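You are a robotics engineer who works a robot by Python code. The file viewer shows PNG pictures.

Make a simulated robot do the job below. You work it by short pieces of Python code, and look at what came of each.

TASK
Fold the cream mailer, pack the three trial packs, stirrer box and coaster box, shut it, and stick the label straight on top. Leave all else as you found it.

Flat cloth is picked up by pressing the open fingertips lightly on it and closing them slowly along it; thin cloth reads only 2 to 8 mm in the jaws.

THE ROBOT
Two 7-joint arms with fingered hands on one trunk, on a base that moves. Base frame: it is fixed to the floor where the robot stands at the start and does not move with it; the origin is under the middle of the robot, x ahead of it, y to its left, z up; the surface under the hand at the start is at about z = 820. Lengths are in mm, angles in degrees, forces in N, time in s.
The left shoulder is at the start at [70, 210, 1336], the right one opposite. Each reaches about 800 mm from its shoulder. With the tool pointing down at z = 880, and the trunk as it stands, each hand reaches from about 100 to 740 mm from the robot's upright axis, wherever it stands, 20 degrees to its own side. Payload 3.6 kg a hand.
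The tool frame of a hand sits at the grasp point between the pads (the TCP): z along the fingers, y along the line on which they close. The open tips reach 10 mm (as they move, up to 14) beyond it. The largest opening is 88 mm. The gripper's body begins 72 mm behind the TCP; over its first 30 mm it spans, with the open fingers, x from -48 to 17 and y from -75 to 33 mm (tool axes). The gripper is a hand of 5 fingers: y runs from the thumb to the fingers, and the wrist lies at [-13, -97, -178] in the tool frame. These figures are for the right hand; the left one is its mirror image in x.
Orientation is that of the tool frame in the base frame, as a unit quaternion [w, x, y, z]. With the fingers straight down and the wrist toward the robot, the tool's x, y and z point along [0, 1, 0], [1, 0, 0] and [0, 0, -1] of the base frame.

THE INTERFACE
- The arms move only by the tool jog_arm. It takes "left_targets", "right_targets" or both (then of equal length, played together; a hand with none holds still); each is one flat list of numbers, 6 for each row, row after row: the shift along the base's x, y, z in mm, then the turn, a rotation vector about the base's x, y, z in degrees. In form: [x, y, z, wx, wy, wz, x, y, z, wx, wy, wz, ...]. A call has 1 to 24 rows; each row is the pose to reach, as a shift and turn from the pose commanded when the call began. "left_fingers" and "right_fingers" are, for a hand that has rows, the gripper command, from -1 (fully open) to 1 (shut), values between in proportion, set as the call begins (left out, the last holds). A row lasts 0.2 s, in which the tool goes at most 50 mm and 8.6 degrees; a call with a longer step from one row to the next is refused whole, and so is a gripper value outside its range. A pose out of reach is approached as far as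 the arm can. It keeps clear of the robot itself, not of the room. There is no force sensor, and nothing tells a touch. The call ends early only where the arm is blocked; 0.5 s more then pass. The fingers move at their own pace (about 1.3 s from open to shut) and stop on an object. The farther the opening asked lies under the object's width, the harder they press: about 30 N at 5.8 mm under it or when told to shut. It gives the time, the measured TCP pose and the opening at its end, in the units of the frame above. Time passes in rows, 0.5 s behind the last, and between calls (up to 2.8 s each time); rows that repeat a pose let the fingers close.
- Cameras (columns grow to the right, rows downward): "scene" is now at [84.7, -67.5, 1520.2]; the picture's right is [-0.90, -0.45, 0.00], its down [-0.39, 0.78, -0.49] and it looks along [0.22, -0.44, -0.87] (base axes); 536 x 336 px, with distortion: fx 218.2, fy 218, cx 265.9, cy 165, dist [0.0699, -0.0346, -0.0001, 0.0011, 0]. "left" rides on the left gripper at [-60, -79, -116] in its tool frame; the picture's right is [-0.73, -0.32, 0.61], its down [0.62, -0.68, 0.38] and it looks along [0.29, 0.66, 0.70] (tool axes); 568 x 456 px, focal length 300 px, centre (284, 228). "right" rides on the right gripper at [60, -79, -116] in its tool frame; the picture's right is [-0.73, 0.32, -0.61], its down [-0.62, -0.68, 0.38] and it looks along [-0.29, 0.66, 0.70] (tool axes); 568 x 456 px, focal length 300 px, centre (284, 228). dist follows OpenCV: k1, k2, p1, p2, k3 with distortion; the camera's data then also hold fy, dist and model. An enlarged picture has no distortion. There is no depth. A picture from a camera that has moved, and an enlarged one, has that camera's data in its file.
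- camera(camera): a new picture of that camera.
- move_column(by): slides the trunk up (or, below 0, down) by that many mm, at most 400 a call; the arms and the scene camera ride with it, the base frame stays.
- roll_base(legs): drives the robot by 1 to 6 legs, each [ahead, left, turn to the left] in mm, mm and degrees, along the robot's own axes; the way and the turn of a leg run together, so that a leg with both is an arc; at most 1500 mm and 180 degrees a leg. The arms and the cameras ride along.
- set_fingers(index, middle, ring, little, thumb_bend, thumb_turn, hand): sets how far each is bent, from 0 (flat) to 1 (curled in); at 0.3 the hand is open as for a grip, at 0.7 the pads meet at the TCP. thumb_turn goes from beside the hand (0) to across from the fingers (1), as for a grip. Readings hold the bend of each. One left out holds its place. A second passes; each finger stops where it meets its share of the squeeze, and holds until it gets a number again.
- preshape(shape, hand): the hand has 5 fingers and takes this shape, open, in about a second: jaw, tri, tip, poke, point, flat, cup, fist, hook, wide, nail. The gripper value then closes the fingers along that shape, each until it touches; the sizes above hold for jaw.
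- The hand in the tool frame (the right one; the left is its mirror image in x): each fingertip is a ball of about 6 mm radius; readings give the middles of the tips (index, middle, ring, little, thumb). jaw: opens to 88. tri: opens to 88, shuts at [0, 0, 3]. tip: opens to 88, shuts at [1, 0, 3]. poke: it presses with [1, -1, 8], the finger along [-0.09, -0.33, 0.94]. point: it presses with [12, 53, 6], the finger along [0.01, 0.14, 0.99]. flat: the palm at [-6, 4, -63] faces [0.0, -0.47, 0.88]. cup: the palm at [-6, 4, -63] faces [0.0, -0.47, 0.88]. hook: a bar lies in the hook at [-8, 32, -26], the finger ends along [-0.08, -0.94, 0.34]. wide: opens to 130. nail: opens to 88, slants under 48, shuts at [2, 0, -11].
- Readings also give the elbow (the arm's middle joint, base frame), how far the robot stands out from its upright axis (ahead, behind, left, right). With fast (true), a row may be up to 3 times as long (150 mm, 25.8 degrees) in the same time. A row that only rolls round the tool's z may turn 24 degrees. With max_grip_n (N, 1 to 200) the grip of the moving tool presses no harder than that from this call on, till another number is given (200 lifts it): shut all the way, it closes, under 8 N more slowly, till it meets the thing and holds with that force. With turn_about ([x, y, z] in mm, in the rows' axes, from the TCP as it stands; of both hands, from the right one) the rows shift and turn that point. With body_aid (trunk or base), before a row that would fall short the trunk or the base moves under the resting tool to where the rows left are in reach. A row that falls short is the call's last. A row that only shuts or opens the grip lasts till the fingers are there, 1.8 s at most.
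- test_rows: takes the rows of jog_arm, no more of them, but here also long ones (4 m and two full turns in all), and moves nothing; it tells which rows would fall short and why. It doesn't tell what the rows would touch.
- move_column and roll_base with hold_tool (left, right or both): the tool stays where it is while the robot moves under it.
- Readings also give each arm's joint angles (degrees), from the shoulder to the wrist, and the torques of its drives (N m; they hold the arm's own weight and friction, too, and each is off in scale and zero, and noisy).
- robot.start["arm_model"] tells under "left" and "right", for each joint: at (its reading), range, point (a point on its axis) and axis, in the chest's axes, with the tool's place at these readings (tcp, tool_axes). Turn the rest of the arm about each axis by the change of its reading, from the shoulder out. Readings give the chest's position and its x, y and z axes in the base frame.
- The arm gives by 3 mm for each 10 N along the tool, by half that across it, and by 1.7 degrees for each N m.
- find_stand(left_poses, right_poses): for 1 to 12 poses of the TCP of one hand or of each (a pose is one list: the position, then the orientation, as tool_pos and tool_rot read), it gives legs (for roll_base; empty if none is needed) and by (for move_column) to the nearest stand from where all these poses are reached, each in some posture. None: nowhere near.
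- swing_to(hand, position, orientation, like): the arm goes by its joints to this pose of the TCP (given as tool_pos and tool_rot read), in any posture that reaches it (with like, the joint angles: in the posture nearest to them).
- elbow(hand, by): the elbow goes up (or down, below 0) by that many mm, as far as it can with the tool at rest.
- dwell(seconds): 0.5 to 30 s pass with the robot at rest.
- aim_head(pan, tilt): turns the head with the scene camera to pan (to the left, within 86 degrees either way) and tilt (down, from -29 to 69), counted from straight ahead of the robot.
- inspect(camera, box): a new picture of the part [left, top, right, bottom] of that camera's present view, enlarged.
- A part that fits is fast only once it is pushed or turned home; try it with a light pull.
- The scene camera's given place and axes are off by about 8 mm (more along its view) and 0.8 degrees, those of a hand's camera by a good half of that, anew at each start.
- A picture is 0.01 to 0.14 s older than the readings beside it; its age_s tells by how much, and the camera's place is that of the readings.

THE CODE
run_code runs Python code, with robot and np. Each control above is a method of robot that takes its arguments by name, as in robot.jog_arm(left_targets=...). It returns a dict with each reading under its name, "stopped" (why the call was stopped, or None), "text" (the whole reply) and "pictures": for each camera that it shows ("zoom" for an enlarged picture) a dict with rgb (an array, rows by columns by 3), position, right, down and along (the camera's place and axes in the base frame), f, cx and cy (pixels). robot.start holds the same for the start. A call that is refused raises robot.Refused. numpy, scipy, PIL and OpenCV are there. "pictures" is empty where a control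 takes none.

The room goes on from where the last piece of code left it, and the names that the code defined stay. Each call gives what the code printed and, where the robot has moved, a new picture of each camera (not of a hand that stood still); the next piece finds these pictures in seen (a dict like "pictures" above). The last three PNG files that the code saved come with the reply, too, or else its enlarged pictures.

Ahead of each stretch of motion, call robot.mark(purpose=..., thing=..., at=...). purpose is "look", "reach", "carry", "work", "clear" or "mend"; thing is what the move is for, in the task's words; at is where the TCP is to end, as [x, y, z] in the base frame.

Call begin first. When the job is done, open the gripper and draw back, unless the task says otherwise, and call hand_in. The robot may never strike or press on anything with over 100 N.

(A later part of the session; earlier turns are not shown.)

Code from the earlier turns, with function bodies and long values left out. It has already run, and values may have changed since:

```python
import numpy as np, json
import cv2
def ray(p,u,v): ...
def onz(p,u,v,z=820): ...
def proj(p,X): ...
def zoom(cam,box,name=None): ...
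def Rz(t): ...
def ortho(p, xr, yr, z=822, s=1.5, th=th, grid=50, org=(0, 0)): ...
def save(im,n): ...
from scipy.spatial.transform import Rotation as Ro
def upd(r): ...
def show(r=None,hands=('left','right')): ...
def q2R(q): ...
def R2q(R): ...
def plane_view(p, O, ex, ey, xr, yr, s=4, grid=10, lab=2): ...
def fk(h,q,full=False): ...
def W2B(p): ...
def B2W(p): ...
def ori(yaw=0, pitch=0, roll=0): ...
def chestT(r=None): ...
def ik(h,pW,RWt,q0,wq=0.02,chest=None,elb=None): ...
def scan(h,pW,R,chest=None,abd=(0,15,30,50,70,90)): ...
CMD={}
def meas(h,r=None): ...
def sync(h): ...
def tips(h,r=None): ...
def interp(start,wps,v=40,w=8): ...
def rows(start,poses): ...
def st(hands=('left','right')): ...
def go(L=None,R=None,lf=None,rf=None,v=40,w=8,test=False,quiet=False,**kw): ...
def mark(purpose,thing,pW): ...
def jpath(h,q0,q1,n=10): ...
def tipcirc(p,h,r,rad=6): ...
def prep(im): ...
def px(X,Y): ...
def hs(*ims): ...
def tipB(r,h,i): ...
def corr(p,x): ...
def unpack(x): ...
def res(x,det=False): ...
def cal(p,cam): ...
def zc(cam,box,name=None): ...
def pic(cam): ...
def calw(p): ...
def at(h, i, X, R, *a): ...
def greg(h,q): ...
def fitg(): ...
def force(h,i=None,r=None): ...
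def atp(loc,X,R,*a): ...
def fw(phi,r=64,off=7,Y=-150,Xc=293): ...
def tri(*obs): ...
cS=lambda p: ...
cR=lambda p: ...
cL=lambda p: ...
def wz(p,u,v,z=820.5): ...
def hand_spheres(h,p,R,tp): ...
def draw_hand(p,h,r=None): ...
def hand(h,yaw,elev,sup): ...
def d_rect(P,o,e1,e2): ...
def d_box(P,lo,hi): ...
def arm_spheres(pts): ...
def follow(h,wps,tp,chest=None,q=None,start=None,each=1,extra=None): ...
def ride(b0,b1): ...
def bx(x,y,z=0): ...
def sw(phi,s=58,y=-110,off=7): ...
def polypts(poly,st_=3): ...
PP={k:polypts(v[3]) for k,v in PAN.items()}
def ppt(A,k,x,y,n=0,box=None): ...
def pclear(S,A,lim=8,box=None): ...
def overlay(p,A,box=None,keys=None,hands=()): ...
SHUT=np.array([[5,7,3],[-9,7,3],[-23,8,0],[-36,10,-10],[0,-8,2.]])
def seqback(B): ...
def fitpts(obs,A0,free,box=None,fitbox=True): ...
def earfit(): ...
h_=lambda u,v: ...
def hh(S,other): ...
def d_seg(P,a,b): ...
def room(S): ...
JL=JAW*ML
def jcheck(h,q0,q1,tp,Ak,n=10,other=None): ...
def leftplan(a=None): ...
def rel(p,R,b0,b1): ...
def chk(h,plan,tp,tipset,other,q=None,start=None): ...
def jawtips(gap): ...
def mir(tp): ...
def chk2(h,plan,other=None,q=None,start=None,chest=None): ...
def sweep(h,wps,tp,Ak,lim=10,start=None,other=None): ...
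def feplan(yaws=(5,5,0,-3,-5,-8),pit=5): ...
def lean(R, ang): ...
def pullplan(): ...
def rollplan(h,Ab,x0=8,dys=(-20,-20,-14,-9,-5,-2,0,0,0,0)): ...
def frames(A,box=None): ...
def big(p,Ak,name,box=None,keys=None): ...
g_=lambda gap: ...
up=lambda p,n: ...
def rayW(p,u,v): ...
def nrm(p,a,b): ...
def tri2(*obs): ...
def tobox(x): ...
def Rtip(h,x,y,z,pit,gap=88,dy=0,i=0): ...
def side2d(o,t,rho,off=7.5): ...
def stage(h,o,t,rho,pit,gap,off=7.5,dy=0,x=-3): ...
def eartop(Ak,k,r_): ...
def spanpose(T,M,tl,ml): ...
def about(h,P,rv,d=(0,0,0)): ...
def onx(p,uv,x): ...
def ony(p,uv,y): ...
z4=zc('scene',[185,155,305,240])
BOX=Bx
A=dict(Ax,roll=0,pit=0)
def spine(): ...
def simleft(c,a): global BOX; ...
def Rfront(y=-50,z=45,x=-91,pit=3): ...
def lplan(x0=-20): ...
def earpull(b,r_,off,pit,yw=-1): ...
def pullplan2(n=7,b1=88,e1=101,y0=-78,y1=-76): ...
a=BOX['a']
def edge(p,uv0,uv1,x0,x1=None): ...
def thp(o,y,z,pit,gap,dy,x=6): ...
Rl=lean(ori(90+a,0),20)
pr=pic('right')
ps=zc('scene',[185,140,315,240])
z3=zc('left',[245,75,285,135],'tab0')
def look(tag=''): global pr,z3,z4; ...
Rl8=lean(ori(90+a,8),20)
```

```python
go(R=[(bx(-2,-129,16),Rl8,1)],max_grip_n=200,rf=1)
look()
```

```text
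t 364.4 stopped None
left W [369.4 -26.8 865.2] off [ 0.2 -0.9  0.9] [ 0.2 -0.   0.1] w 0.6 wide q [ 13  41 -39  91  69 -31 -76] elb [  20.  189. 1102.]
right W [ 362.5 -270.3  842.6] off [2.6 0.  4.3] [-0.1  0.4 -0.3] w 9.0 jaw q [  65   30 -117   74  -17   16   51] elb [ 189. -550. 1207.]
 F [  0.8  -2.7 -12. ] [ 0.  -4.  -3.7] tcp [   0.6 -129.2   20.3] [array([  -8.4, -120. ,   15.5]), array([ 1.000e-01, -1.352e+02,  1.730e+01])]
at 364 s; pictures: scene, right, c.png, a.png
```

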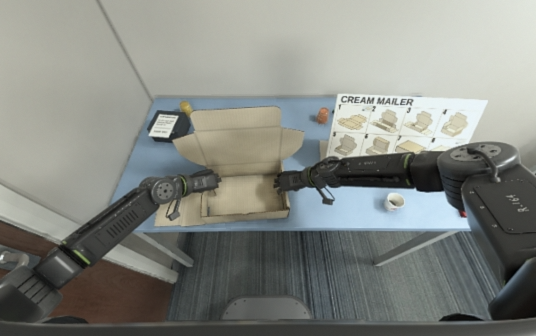

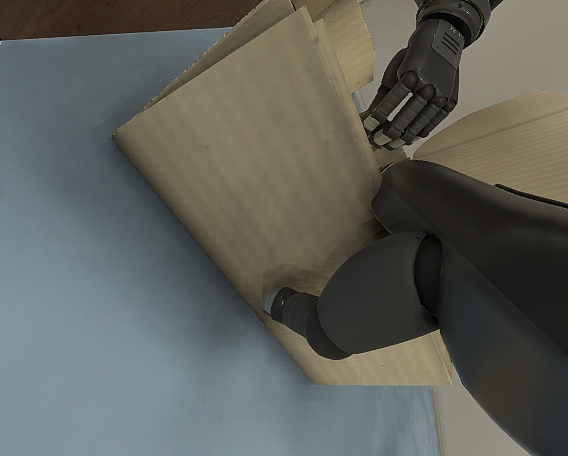

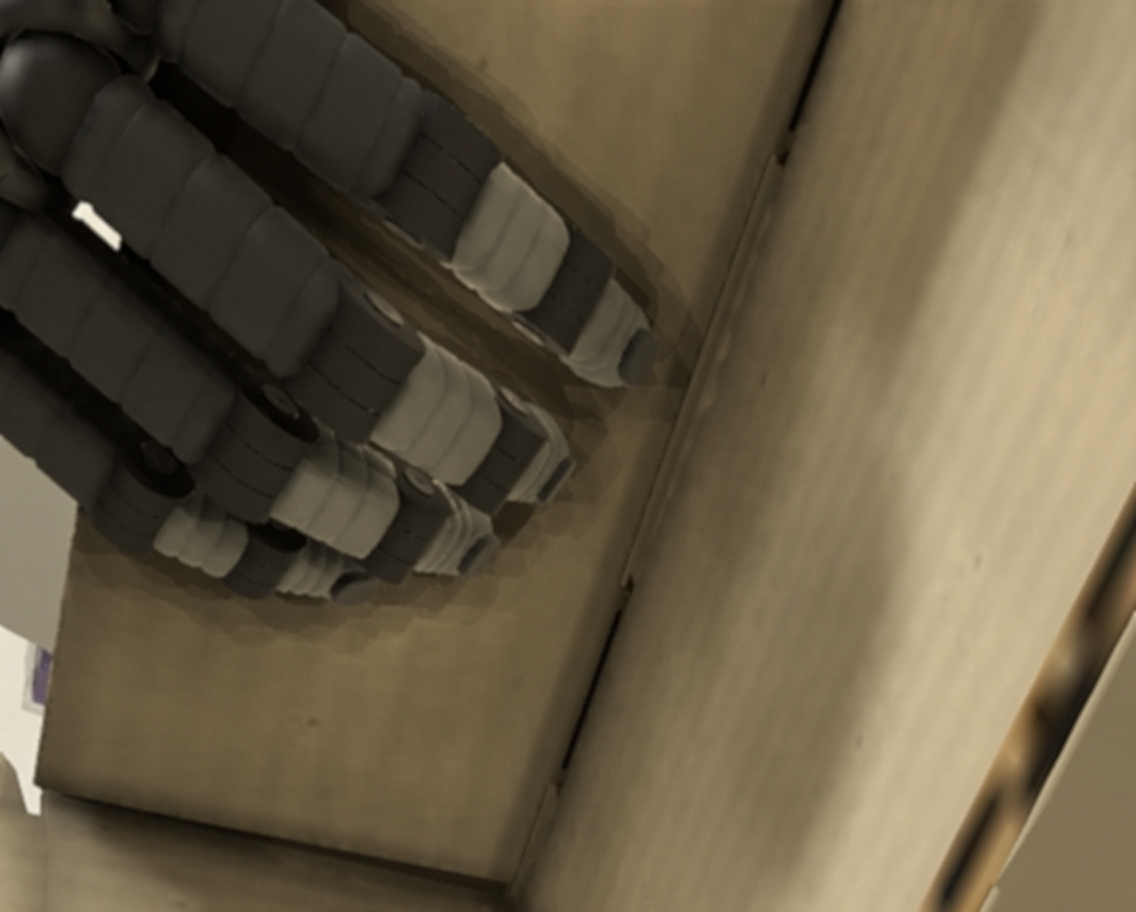

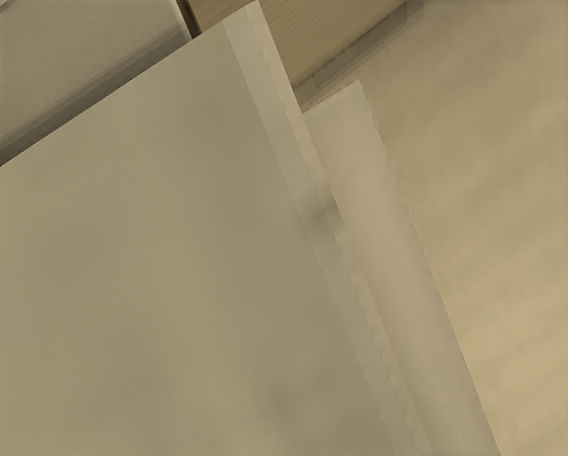

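```python
def tabz(n='b.png',box=[255,82,280,127]):
    z=zc('left',box);im=cv2.resize(z['rgb'],None,fx=2,fy=2,interpolation=cv2.INTER_CUBIC).astype(float)
    save(np.clip((im-im.min())*255/(np.percentile(im,99.5)-im.min()),0,255).astype(np.uint8),n);return z
zt1=tabz();print(zt1['f'],tobox(B2W(zt1['position'])))
z=zc('scene',[266,188,296,222]); save(cv2.resize(z['rgb'],None,fx=2,fy=2,interpolation=cv2.INTER_CUBIC),'a.png')
```

```text
3034.7 [-83.88975709 180.97659884 102.80251477]
at 364 s; pictures: b.png, a.png
```

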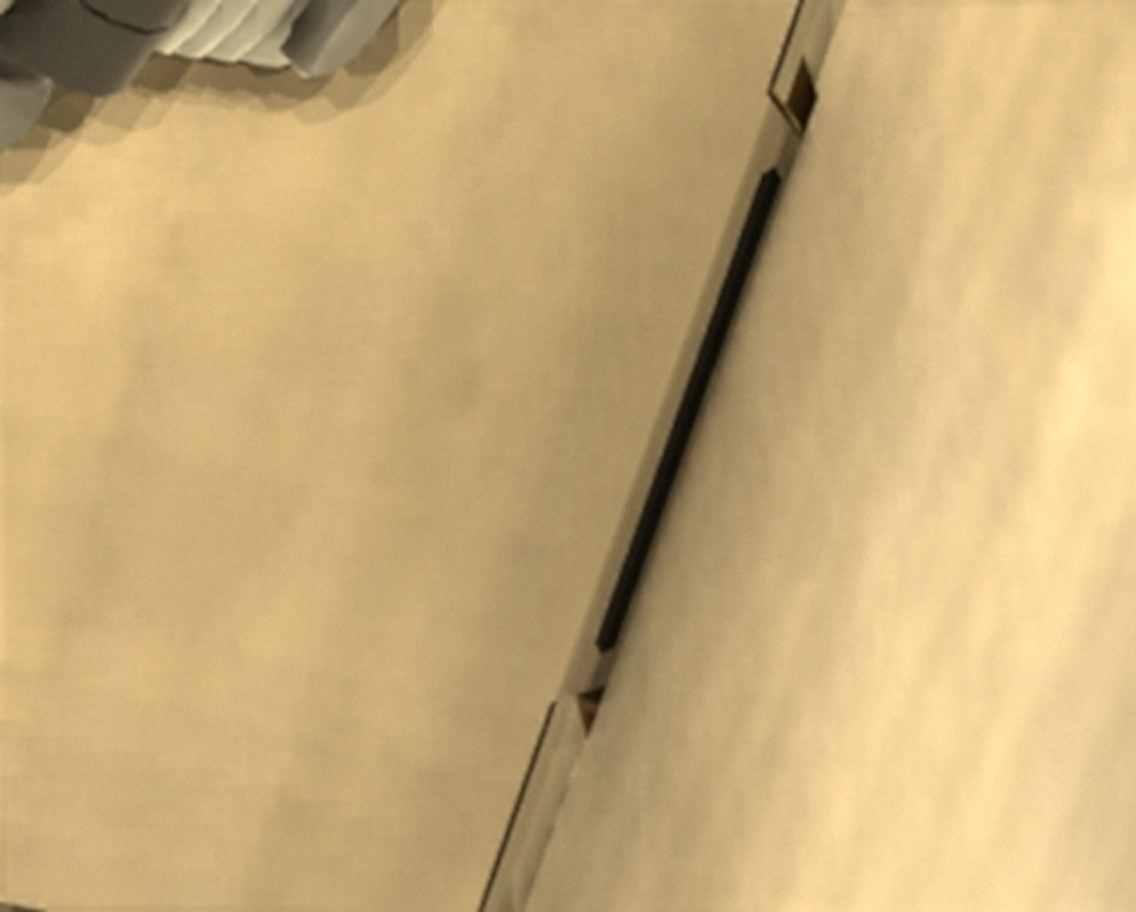

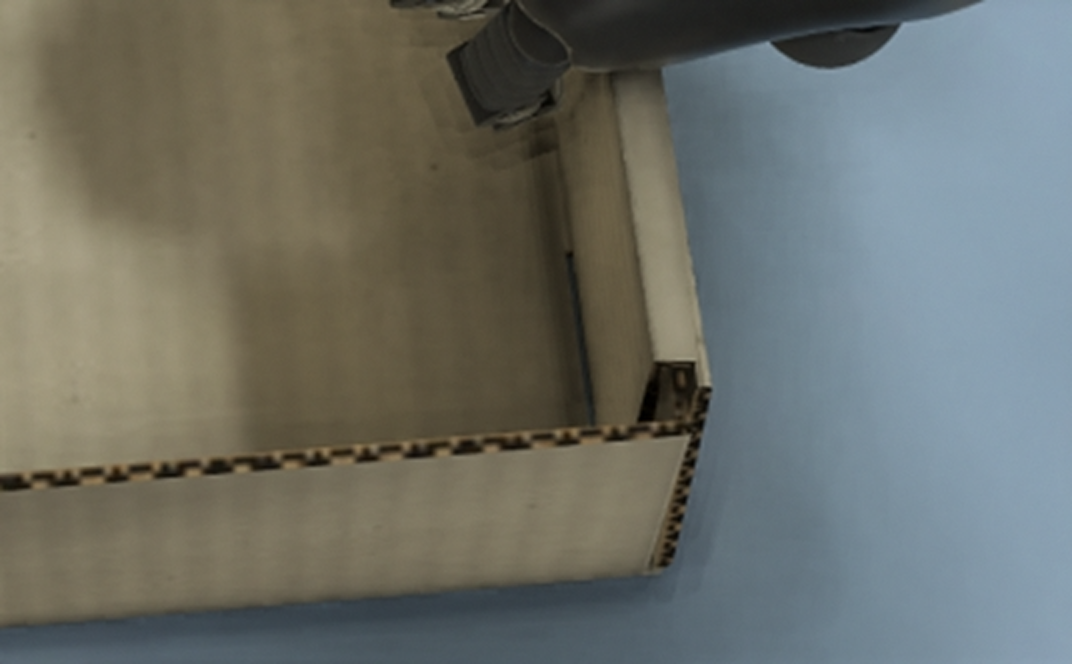

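```python
go(R=[(bx(-2,-129,13),Rl8,3)],rf=g_(20),quiet=True)
go(R=[(bx(-2,-129,6.5),Rl8,2)])
print('F',force('right')[0],'tcp',tobox(meas('right')[0]).round(1),[tobox(t).round(1) for t in tips('right')[[0,4]]])
zt2=tabz(); z=zc('scene',[266,188,296,222]); save(cv2.resize(z['rgb'],None,fx=2,fy=2,interpolation=cv2.INTER_CUBIC),'a.png')
```

```text
t 366.5 stopped None
left W [368.6 -26.8 865.1] off [-0.5 -0.9  0.8] [ 0.1 -0.1  0.1] w 0.6 wide q [ 13  41 -39  90  69 -31 -76] elb [  19.  192. 1102.]
right W [ 359.9 -267.5  840.9] off [ 0.   2.9 12.1] [ 0.4  1.6 -0.3] w 19.7 jaw q [  64   30 -117   73  -17   18   51] elb [ 190. -546. 1201.]
F [  3.6  -3.  -34.5] tcp [  -1.7 -126.1   18.6] [array([  -5.5, -110.5,   16.4]), array([  -0.4, -142.3,   14.7])]
at 367 s; pictures: scene, right, b.png, a.png
```

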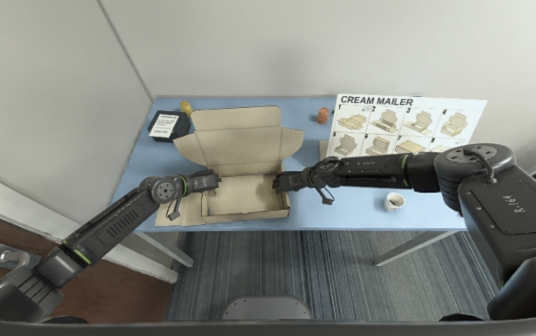

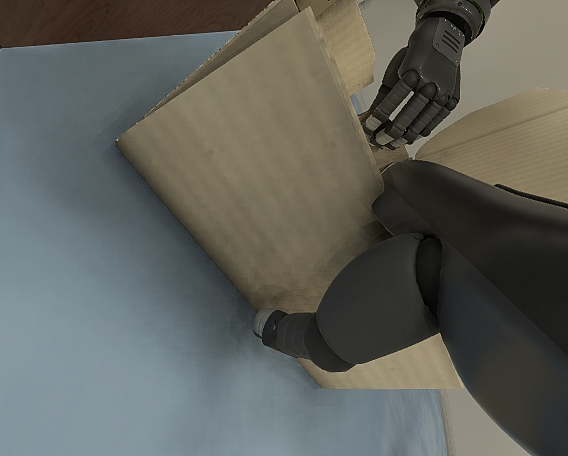

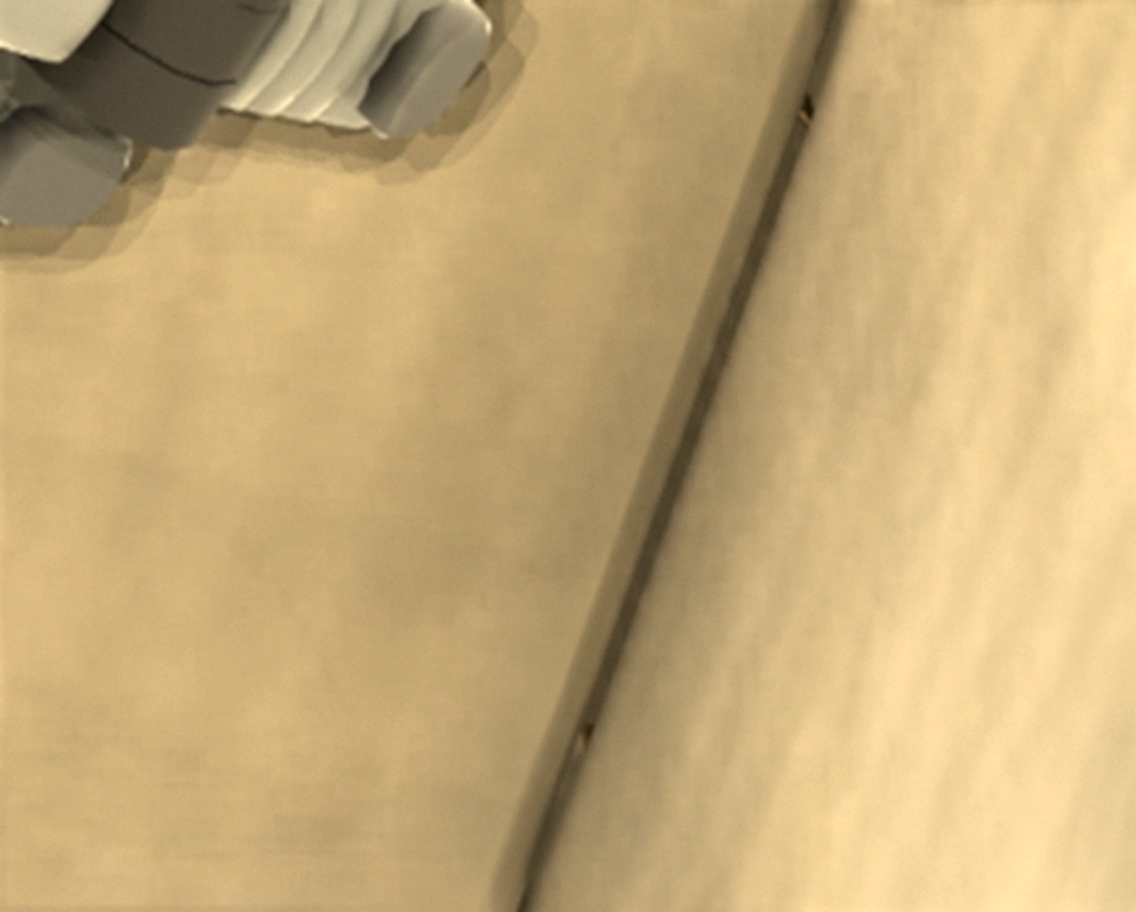

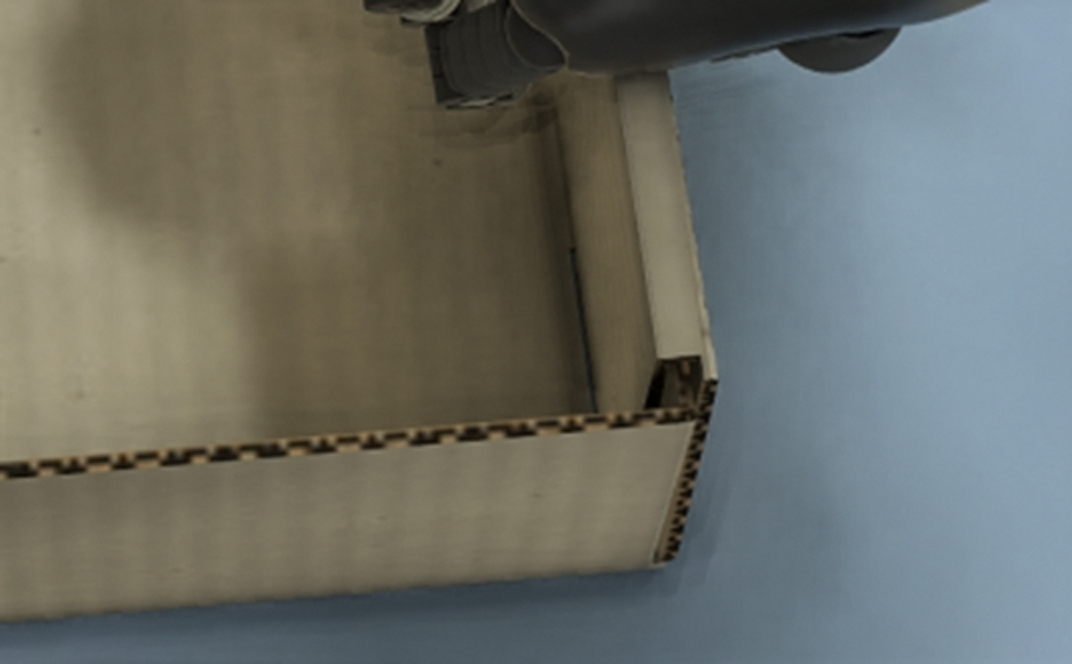

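```python
go(R=[(bx(-2,-129,2.5),Rl8,2),(bx(-2,-129,2.5),Rl8)],quiet=True)
print('F',force('right')[0],'tcp',tobox(meas('right')[0]).round(1),[tobox(t).round(1) for t in tips('right')[[0,4]]])
zt2=tabz('a.png')
mark('clear','cream mailer: right side wall',bx(-2,-128,26))
go(R=[(bx(-2,-128,26),Rl8,6)])
print('F',force('right')[0],'tcp',tobox(meas('right')[0]).round(1),[tobox(t).round(1) for t in tips('right')[[0,4]]])
zt3=tabz('b.png'); z=zc('scene',[266,188,296,222]); save(cv2.resize(z['rgb'],None,fx=2,fy=2,interpolation=cv2.INTER_CUBIC),'c.png')
```

```text
F [  4.4  -2.7 -42.6] tcp [  -1.9 -126.9   17.8] [array([  -5.7, -111.3,   15.6]), array([  -0.7, -143.1,   13.9])]
t 369.2 stopped None
left W [369.6 -27.3 865.5] off [ 0.4 -1.4  1.2] [ 0.2 -0.   0.1] w 0.0 wide q [ 13  41 -39  91  69 -31 -75] elb [  23.  192. 1102.]
right W [ 361.4 -270.5  846.8] off [ 1.6 -1.2 -1.5] [ 0.   0.2 -0. ] w 19.7 jaw q [  66   31 -118   76  -18   15   51] elb [ 193. -552. 1209.]
F [-0.9 -2.2  5.2] tcp [  -0.5 -129.3   24.5] [array([  -4.3, -113.7,   22.1]), array([   0.9, -145.5,   20.8])]
at 369 s; pictures: scene, right, a.png, b.png, c.png
```

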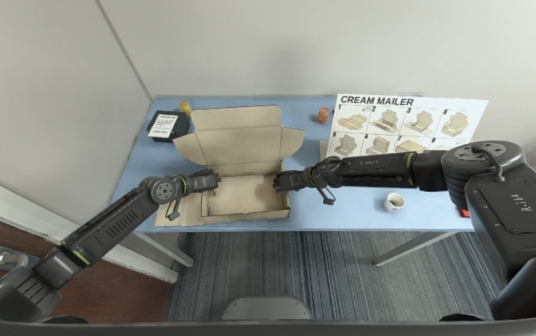

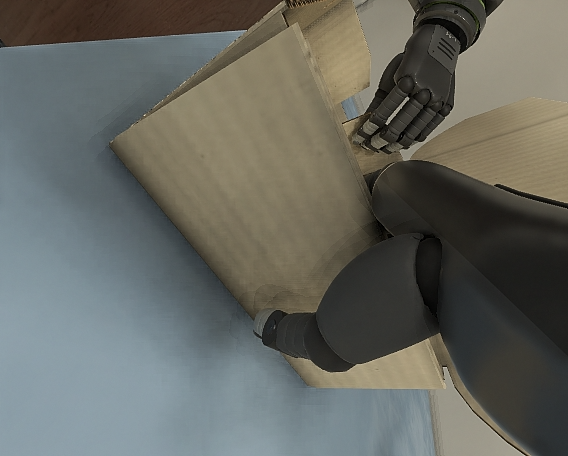

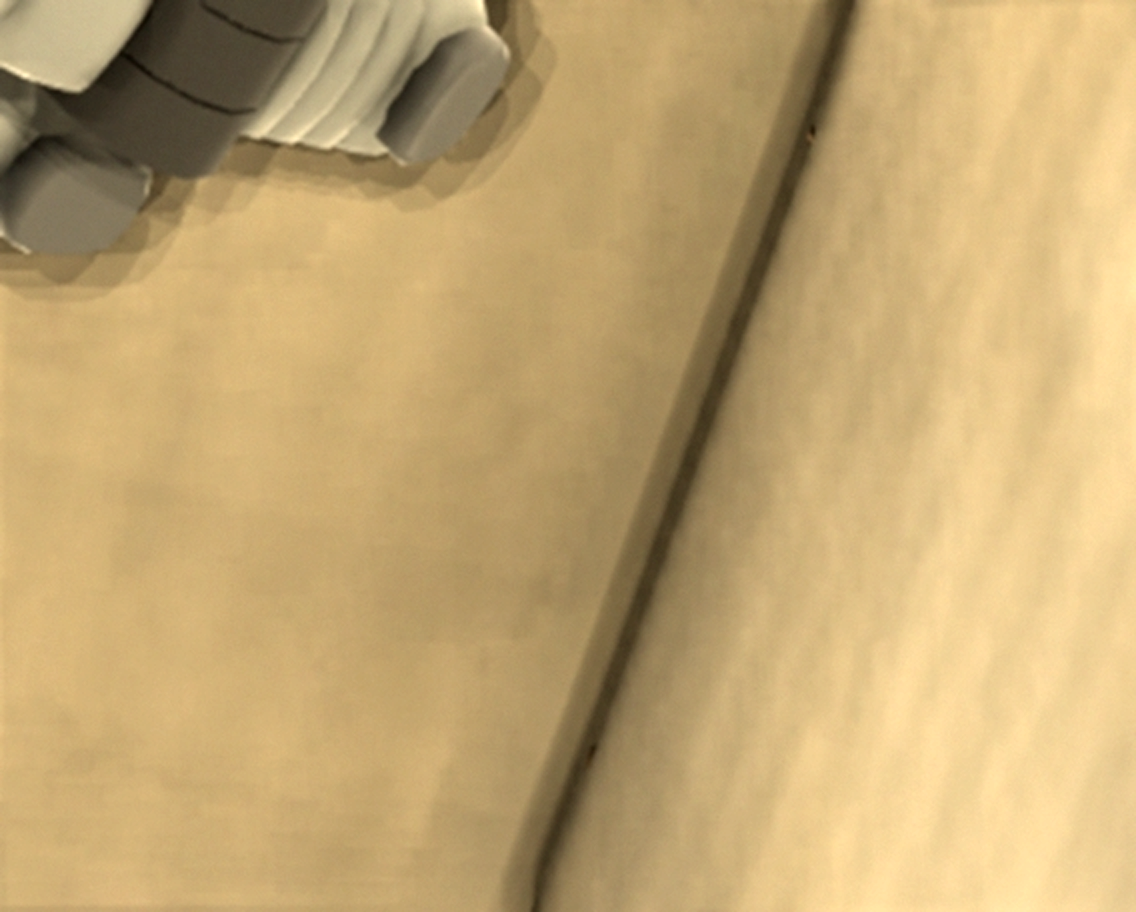

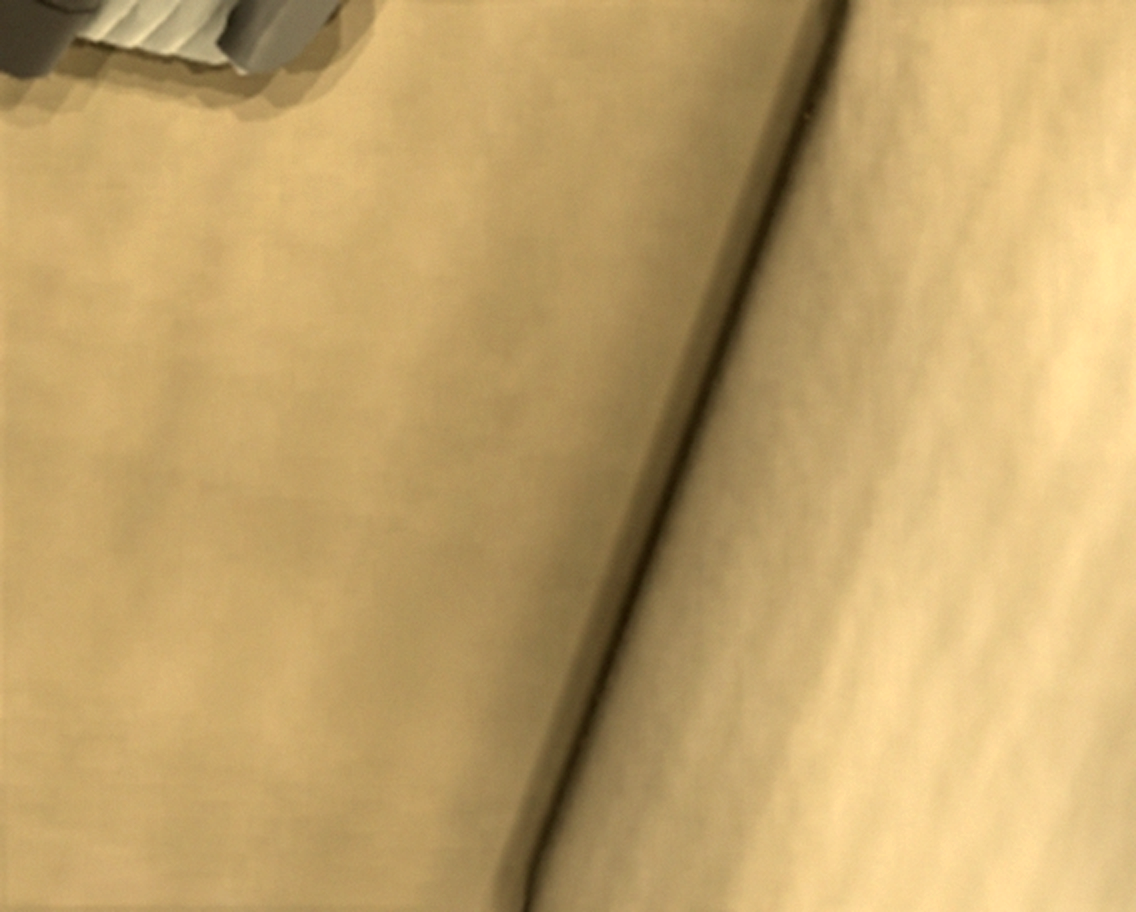

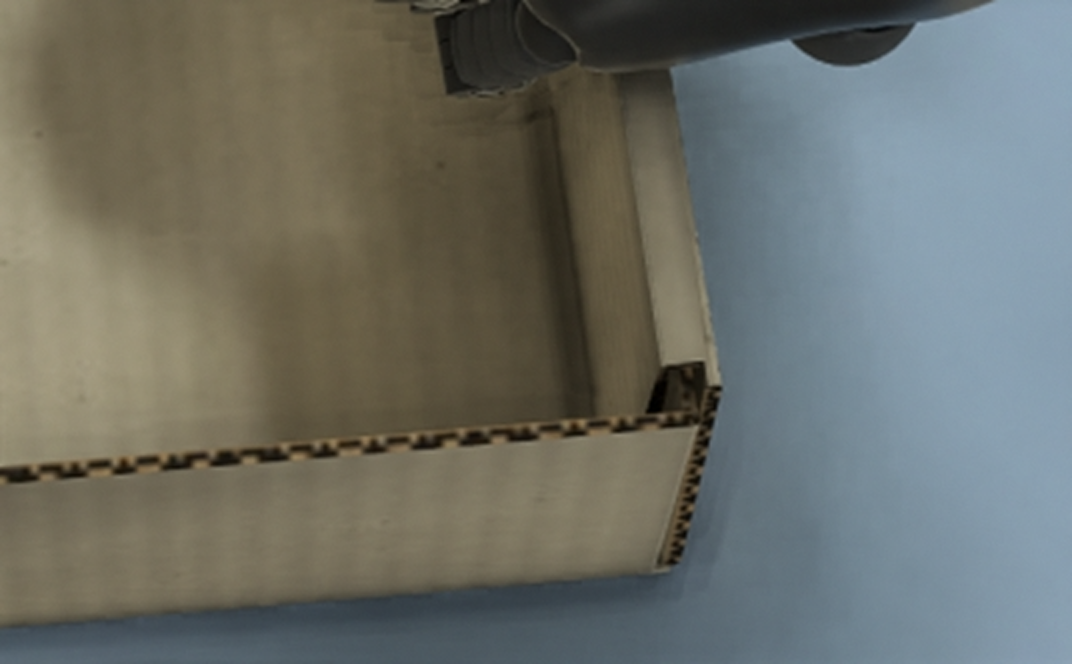

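```python
mark('clear','cream mailer: left back ear',CMD['left'][0])
go(L=[(CMD['left'][0]+[2,1,3],None,2)],lf=0.42,max_grip_n=200)
zt3=tabz('b.png',[235,60,305,135])
ps=zc('scene',[170,95,330,240]); big(ps,A,'a.png')
pl=pic('left');pr=pic('right')
```

```text
t 370.7 stopped None
left W [372.9 -25.9 866.9] off [ 1.7 -1.  -0.4] [ 0.2 -0.   0.1] w 36.2 wide q [ 13  41 -39  91  69 -31 -76] elb [  18.  195. 1100.]
right W [ 361.4 -270.4  846.4] off [ 1.7 -1.  -1.9] [ 0.   0.2 -0. ] w 19.7 jaw q [  65   31 -118   76  -18   15   51] elb [ 187. -552. 1206.]
at 371 s; pictures: scene, left, b.png, a.png
```

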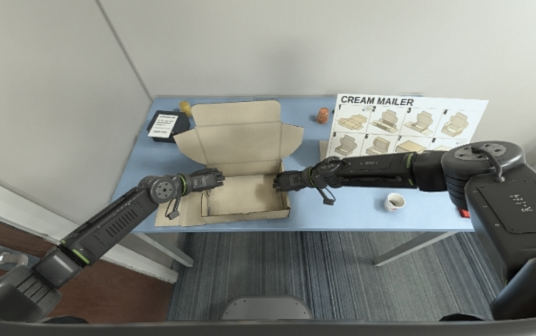

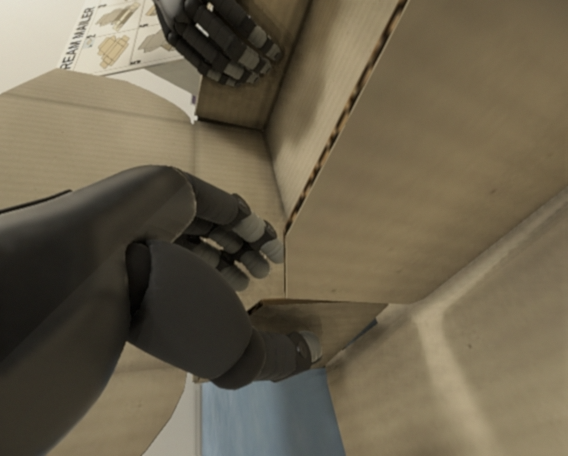

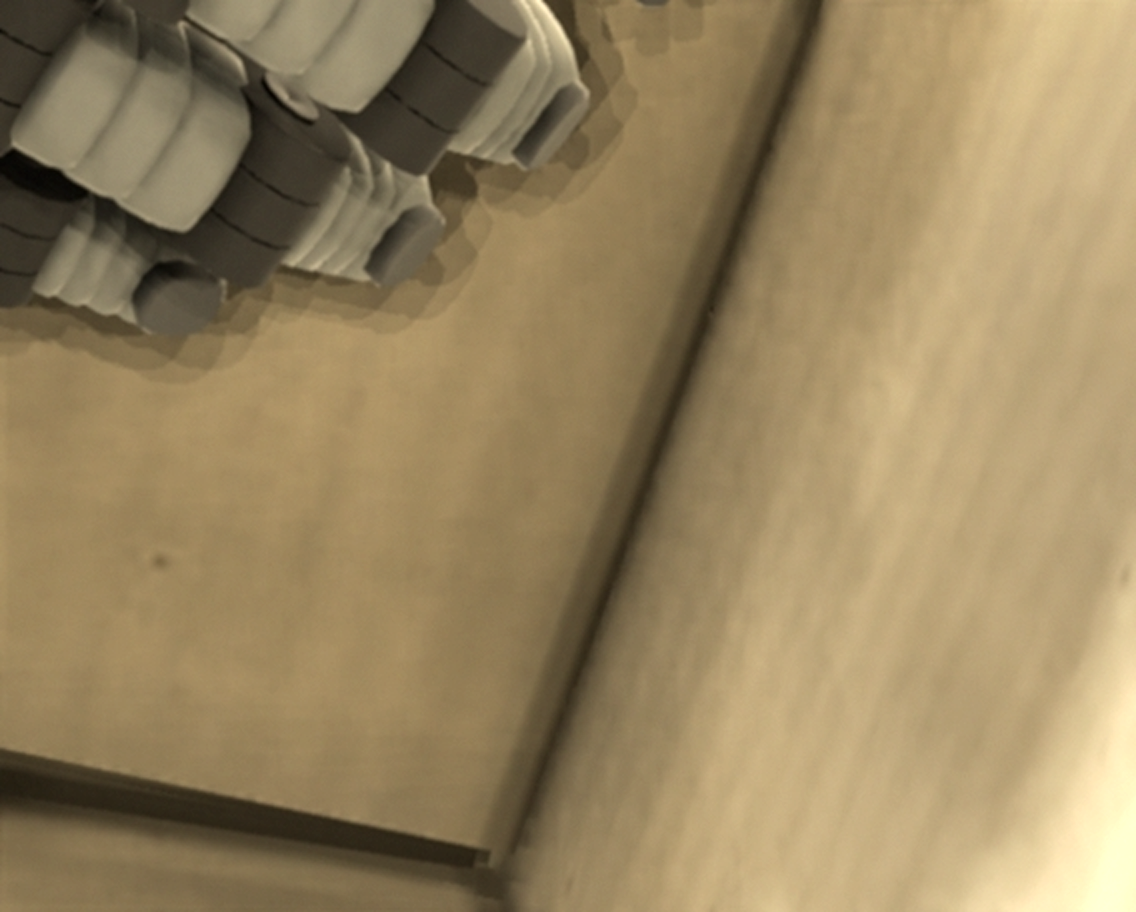

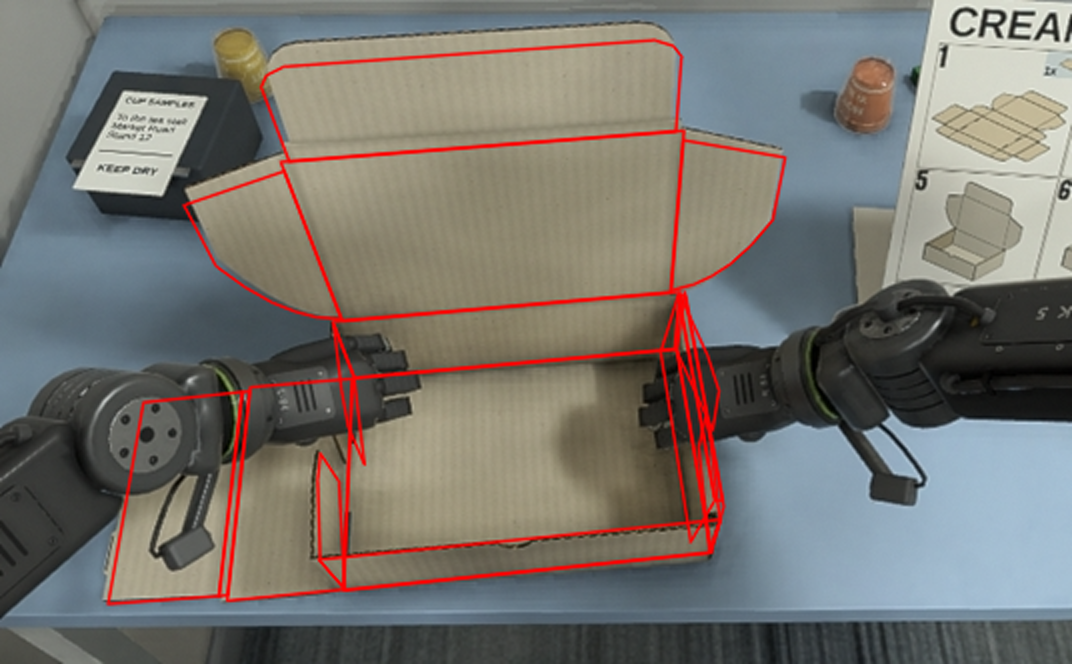

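```python
obs=[(pl,'base',(87.5,131.5),(325,368)),(pl,'back',(164.5,130),(193,381)),(pl,'feL',(-146,211),(286,298)),(pl,'beL',(146,211),(262,300)),(pl,'beL',(89,211),(387,304)),
 (ps,'lid',(333,123),h_(285,146)),(ps,'lid',(333,-123),h_(683,124)),(ps,'front',(-164.5,130),h_(312,556)),(ps,'front',(-164.5,-130),h_(720,523)),(ps,'base',(-87.5,-131.5),h_(712,557)),(ps,'base',(-87.5,131.5),h_(342,590)),(ps,'inL',(-81,294),h_(104,603)),(pr,'base',(-87.5,-131.5),(113,146)),(pr,'base',(87.5,-131.5),(308,386))]
A1,B1=fitpts(obs,dict(A,back=85,dz=1.5),['back','lid','beL','feL','front'])
BOX.update(B1);A.update(A1);A.update(outR=89.5,spR=90,inR=90,feR=90,beR=90);a=BOX['a'];BOX0=dict(BOX)
print(tobox(meas('right')[0]))
def blank(Ak): return np.vstack([np.c_[PP[k],np.zeros(len(PP[k]))]@R.T+t for k,(R,t) in frames(Ak).items()])
for c,aa in (((328,-250),12),((332,-245),15),((325,-262),10)):
    BOX['c']=np.array(c,float);BOX['a']=aa
    PA=blank(A);print(c,aa,room(np.c_[PA,np.zeros(len(PA))])['sheet'],'overhang',232-bx(-81,271)[0].round())
    follow('right',[(bx(-2,-130,30),lean(ori(90+aa,0),20))],SHUT)
BOX.update(BOX0)
```

```text
fit {'back': 83.6, 'lid': 3.4, 'beL': 88.6, 'feL': 81.4, 'front': 85.0} [ 347. -142.] 4.8 res [3.1 2.5 3.1 2.2 2.6 1.2 1.4 2.5 1.1 1.7 1.1 2.3 3.8 5.8]
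[   3.70427395 -129.10600382   24.1       ]
(328, -250) 12 21 overhang 40.0
0 [ 353. -378.  852.] [  71   42 -124   79  -22   21   48] e0 elb [ 170. -598. 1243.] {'table': 21} 
(332, -245) 15 22 overhang 48.0
0 [ 364. -371.  852.] [  71   39 -123   75  -23   25   47] e0 elb [ 177. -587. 1239.] {'table': 21} 
(325, -262) 10 18 overhang 34.0
0 [ 346. -390.  852.] [  71   44 -124   81  -22   20   48] e0 elb [ 161. -609. 1245.] {'table': 21}
at 371 s; pictures: none, as the robot has not moved
```

```python
z=zc('scene',[190,180,235,225]); big(z,A,'a.png',keys=['feL','beL','base','front']);up(z,'b.png')
```

```text
at 371 s; pictures: a.png, b.png
```

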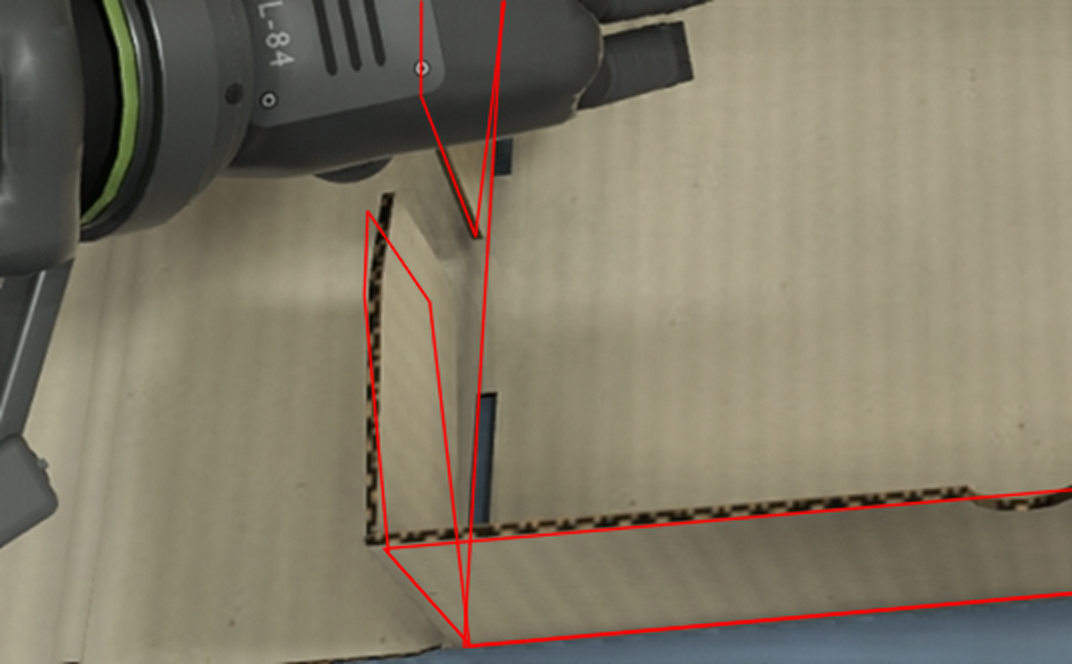

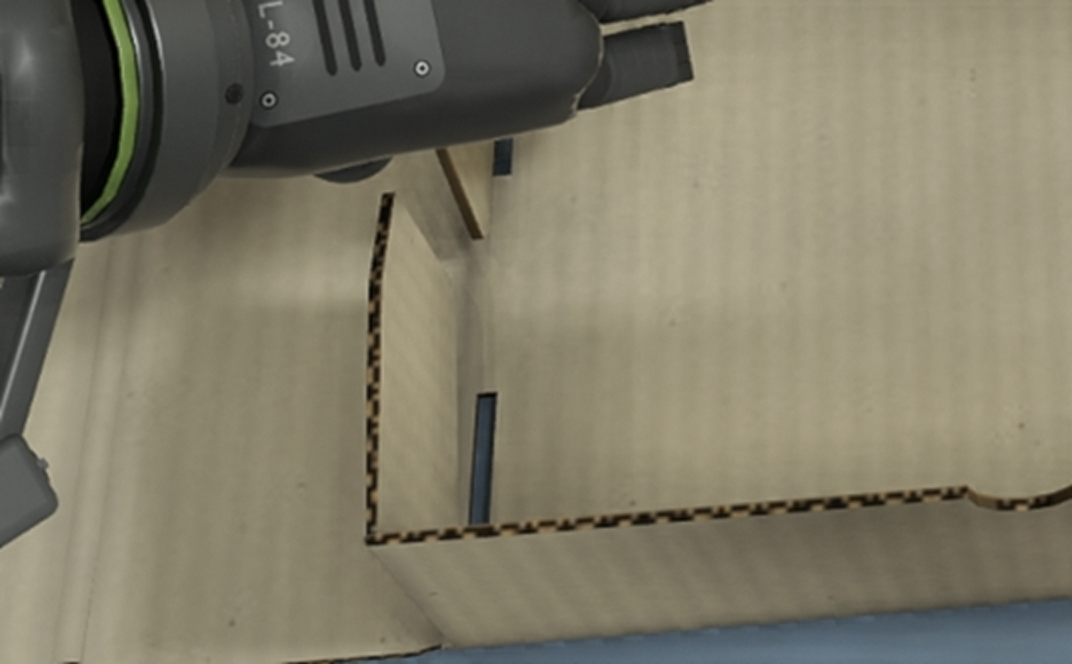

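```python
A.update(feL=87,beL=88,back=84.5)
def lplan():
    a=BOX['a'];g=[]
    for ph,t,x,rho,off,R in ((0,0,-104,62,16,hand('left',a-37,22,90)),(0,0,-66,57,13,hand('left',a-37,22,90)),(12,0,-64,56,8,hand('left',a-37,21,88)),(28,0,-60,55,8,hand('left',a-40,18,78)),
        (45,2,-52,55,8,hand('left',a-47,14,55)),(62,5,-42,55,8,hand('left',a-57,12,30)),(78,12,-30,56,8,hand('left',a-67,13,10)),(87,30,-18,55,8,hand('left',a-77,15,0)),(86,60,-10,54,7.5,ori(a-84,34))):
        Ak=dict(A,outL=ph,spL=t/2,inL=t/2);g.append((ppt(Ak,'inL',x,218+rho,-off),R,Ak,0))
    return g
BOX['c']=np.array([332.,-245]);BOX['a']=15
Rhold=(bx(-2,-130,30),lean(ori(105,0),20));SR=hand_spheres('right',*Rhold,SHUT)
g=lplan();w=[atp(JL[0],X,R) for X,R,_,_ in g]
q0,e,pts=ik('left',*w[0],[-40,10,0,105,70,-20,20],elb=12);print(q0.round(),e)
ql,w=chk('left',g,JL,JL,SR,q=q0,start=w[0])
print([tobox(p+R@np.array(JL[4])).round() for p,R in w])
st2=[stage('left',86,95,52,24,68,x=-5),stage('left',87,118,52,14,54,x=-2),stage('left',87,137,52,8,42,x=0),(bx(0,124,35),lean(ori(BOX['a']-90,3),6)),(bx(-2,129,18),lean(ori(BOX['a']-90,8),20))]
follow('left',st2,mir(jawtips(50)),q=ql,start=w[-1],extra=lambda k,S:hh(S,SR))
Lwait=w[0];BOX.update(BOX0)
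lup=(CMD['left'][0]-CMD['left'][1][:,2]*55+[0,0,12],CMD['left'][1])
qa=follow('left',[lup],mir(jawtips(36)),extra=lambda k,S:pclear(S,A));sweep('left',[lup],mir(jawtips(36)),A,lim=5)
Lw2=(Lwait[0]+[-10,15,110],Lwait[1]);q1,e,pts=ik('left',*Lw2,q0,elb=15);print(q1.round(),e)
jcheck('left',qa,q1,JL,A,other='right')
```

```text
[-43.   9.   2.  90. 138. -29. -51.] 0.06339140254384867
0 [116. -25. 814.] [-43   9   2  90 138 -29 -51] e0 elb [-243.   60. 1096.] {} ({}, (384, 'ix_t', 'ix_p'))
1 [154. -20. 817.] [-39  13   0  90 138 -25 -47] e0 elb [-221.   76. 1084.] {'table': 29} ({'inL': (-1, 'ix_d')}, (365, 'th_t', 'ix_p'))
2 [156. -21. 850.] [-43  15  -1  99 137 -21 -45] e0 elb [-235.   89. 1098.] {'table': 31} ({'inL': (-2, 'ix_d')}, (358, 'th_t', 'ix_p'))
3 [161. -28. 880.] [-44  18  -1 105 133 -21 -49] e0 elb [-238.  101. 1105.] {'table': 42} ({'inL': (1, 'ix_t')}, (348, 'ix_t', 'ix_p'))
4 [175. -35. 902.] [-42  20   0 108 125 -26 -62] e0 elb [-225.  116. 1102.] {} ({'inL': (1, 'ix_t')}, (323, 'ix_t', 'ix_p'))
5 [202. -47. 919.] [-35  26  -2 110 116 -31 -73] e0 elb [-191.  141. 1092.] {} ({'inL': (1, 'ix_t')}, (289, 'ix_t', 'mi_p'))
6 [237. -72. 934.] [-24  31  -9 110 105 -34 -78] e0 elb [-138.  163. 1082.] {} ({'inL': (1, 'ix_t')}, (247, 'ix_t', 'mi_p'))
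7 [270. -99. 933.] [-11  32 -16 105 100 -41 -81] e0 elb [ -78.  163. 1070.] {} ({'inL': (1, 'ix_t')}, (207, 'ix_t', 'mi_p'))
8 [ 288. -116.  919.] [ -1  31 -22  98  97 -47 -79] e0 elb [ -35.  156. 1066.] {} ({'inL': (0, 'mi_t')}, (181, 'ix_t', 'mi_p'))
[array([-198.,  252.,    3.]), array([-160.,  247.,    6.]), array([-158.,  246.,   37.]), array([-158.,  244.,   59.]), array([-145.,  246.,   64.]), array([-111.,  244.,   69.]), array([-68., 224.,  79.]), array([-31., 195.,  80.]), array([-14., 177.,  68.])]
0 [ 301. -131.  897.] [  8  29 -30  93  85 -52 -71] e0 elb [   9.  146. 1067.] {} (173, 'ix_d', 'mi_p')
1 [ 306. -135.  883.] [ 12  28 -34  93  71 -54 -59] e0 elb [  27.  139. 1069.] {} (159, 'ix_p', 'mi_p')
2 [ 307. -132.  871.] [ 14  27 -37  92  65 -57 -53] e0 elb [  37.  133. 1069.] {'table': 38} (158, 'ix_p', 'mi_p')
3 [ 300. -125.  857.] [ 12  28 -38  95  54 -55 -49] e0 elb [  24.  135. 1066.] {'table': 27} (165, 'ix_p', 'mi_p')
4 [ 297. -121.  840.] [  4  30 -38  97  50 -38 -59] e0 elb [ -12.  146. 1063.] {'table': 8} (174, 'ix_p', 'ix_p')
0 [344. -25. 927.] [  8  47 -34 107  60 -36 -61] e0 elb [   0.  223. 1121.] {'wall': 44} {}
0 [367. -25. 876.] {'beL': (0, 'th_t')} {} 
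1 [363. -25. 884.] {'beL': (1, 'th_t')} {} 
2 [359. -25. 893.] {'beL': (1, 'th_t')} {} 
3 [355. -25. 901.] {'beL': (3, 'th_t')} {} 
[-59.  16.   6. 118. 127. -19. -31.] 0.023937858398075527
0.0 [344. -25. 927.] elb [   0.  223. 1121.] {'wall': 44, 'handle': 57} {} (157, 'ix_t', 'ri_p')
0.1 [311. -54. 918.] elb [ -24.  211. 1105.] {'wall': 56, 'handle': 52} {'feL': (0, 'th_t')} (136, 'ix_t', 'mi_p')
0.2 [281. -77. 914.] elb [ -51.  200. 1094.] {'handle': 56} {'front': (5, 'th_d'), 'feL': (8, 'th_d')} (124, 'ix_t', 'ix_p')
0.3 [254. -93. 915.] elb [ -81.  188. 1086.] {} {'front': (13, 'th_d'), 'feL': (29, 'th_p')} (123, 'ix_t', 'ix_p')
0.4 [ 230. -102.  918.] elb [-112.  175. 1082.] {} {'front': (35, 'mi_t')} (130, 'ix_t', 'ix_p')
0.5 [ 209. -103.  921.] elb [-145.  162. 1084.] {} {'front': (28, 'ri_t')} (144, 'ix_t', 'ix_p')
0.6 [191. -97. 925.] elb [-177.  149. 1090.] {} {'front': (20, 'li_t')} (163, 'ix_t', 'ix_p')
0.7 [172. -84. 927.] elb [-209.  136. 1100.] {} {'front': (21, 'li_t'), 'feL': (32, 'li_d')} (189, 'ix_t', 'ix_p')
0.8 [153. -65. 927.] elb [-240.  122. 1116.] {} {'front': (37, 'ri_t')} (222, 'ix_t', 'ix_p')
0.9 [132. -40. 926.] elb [-269.  108. 1136.] {} {} (262, 'ix_t', 'ix_p')
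1.0 [106. -10. 924.] elb [-295.   94. 1161.] {} {} (308, 'ix_t', 'ix_p')
at 371 s; pictures: none, as the robot has not moved
```

```python
lup=(lup[0]+[0,4,0],lup[1])
Lmid=((lup[0]+Lw2[0])/2+[0,10,45],Ro.from_rotvec(Ro.from_matrix(Lw2[1]@lup[1].T).as_rotvec()*.5).as_matrix()@lup[1])
Lw2=(Lwait[0]+[-12,10,70],Lwait[1])
follow('left',[lup,Lmid,Lw2],mir(jawtips(40)),extra=lambda k,S:pclear(S,A))
Rp=(bx(2,-130.5,30),lean(ori(90+a,0),20))
mark('reach','cream mailer: right side wall',Rp[0])
go(L=[(CMD['left'][0]+[0,4,0],None),(*lup,20)],R=[(*Rp,5)],quiet=True)
go(R=[(Rp[0],None)],rf=1,max_grip_n=20)
print(force('right'),tobox(meas('right')[0]))
ps=zc('scene',[170,95,330,240]); big(ps,A,'a.png')
```

```text
0 [344. -21. 927.] [  8  48 -34 107  61 -36 -62] e0 elb [  -0.  225. 1123.] {'wall': 42} {}
1 [225.  -6. 970.] [-35  51  -4 123  87 -15 -27] e0 elb [-144.  246. 1160.] {'wall': 21} {}
2 [104. -15. 884.] [-54   9   7 109 125 -26 -34] e0 elb [-284.   63. 1136.] {} {}
t 373.4 stopped None
left W [344.3 -22.9 925.9] off [ 0.6 -1.7 -1. ] [-0.  -0.1  0. ] w 36.4 wide q [  8  49 -35 107  61 -35 -61] elb [  -5.  224. 1128.]
right W [ 362.  -271.8  850.8] off [ 2.2  0.1 -1.5] [ 0.2 -0.  -0.1] w 4.6 jaw q [  75   27 -131   82  -16    3   60] elb [ 215. -534. 1244.]
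(array([-0.7, -1.8,  5.7]), array([ 0. ,  0.8, -0.3,  2.3, -1.3, -0.8, -2.2])) [   4.18003467 -130.53206544   28.5       ]
at 373 s; pictures: scene, right, left, a.png
```

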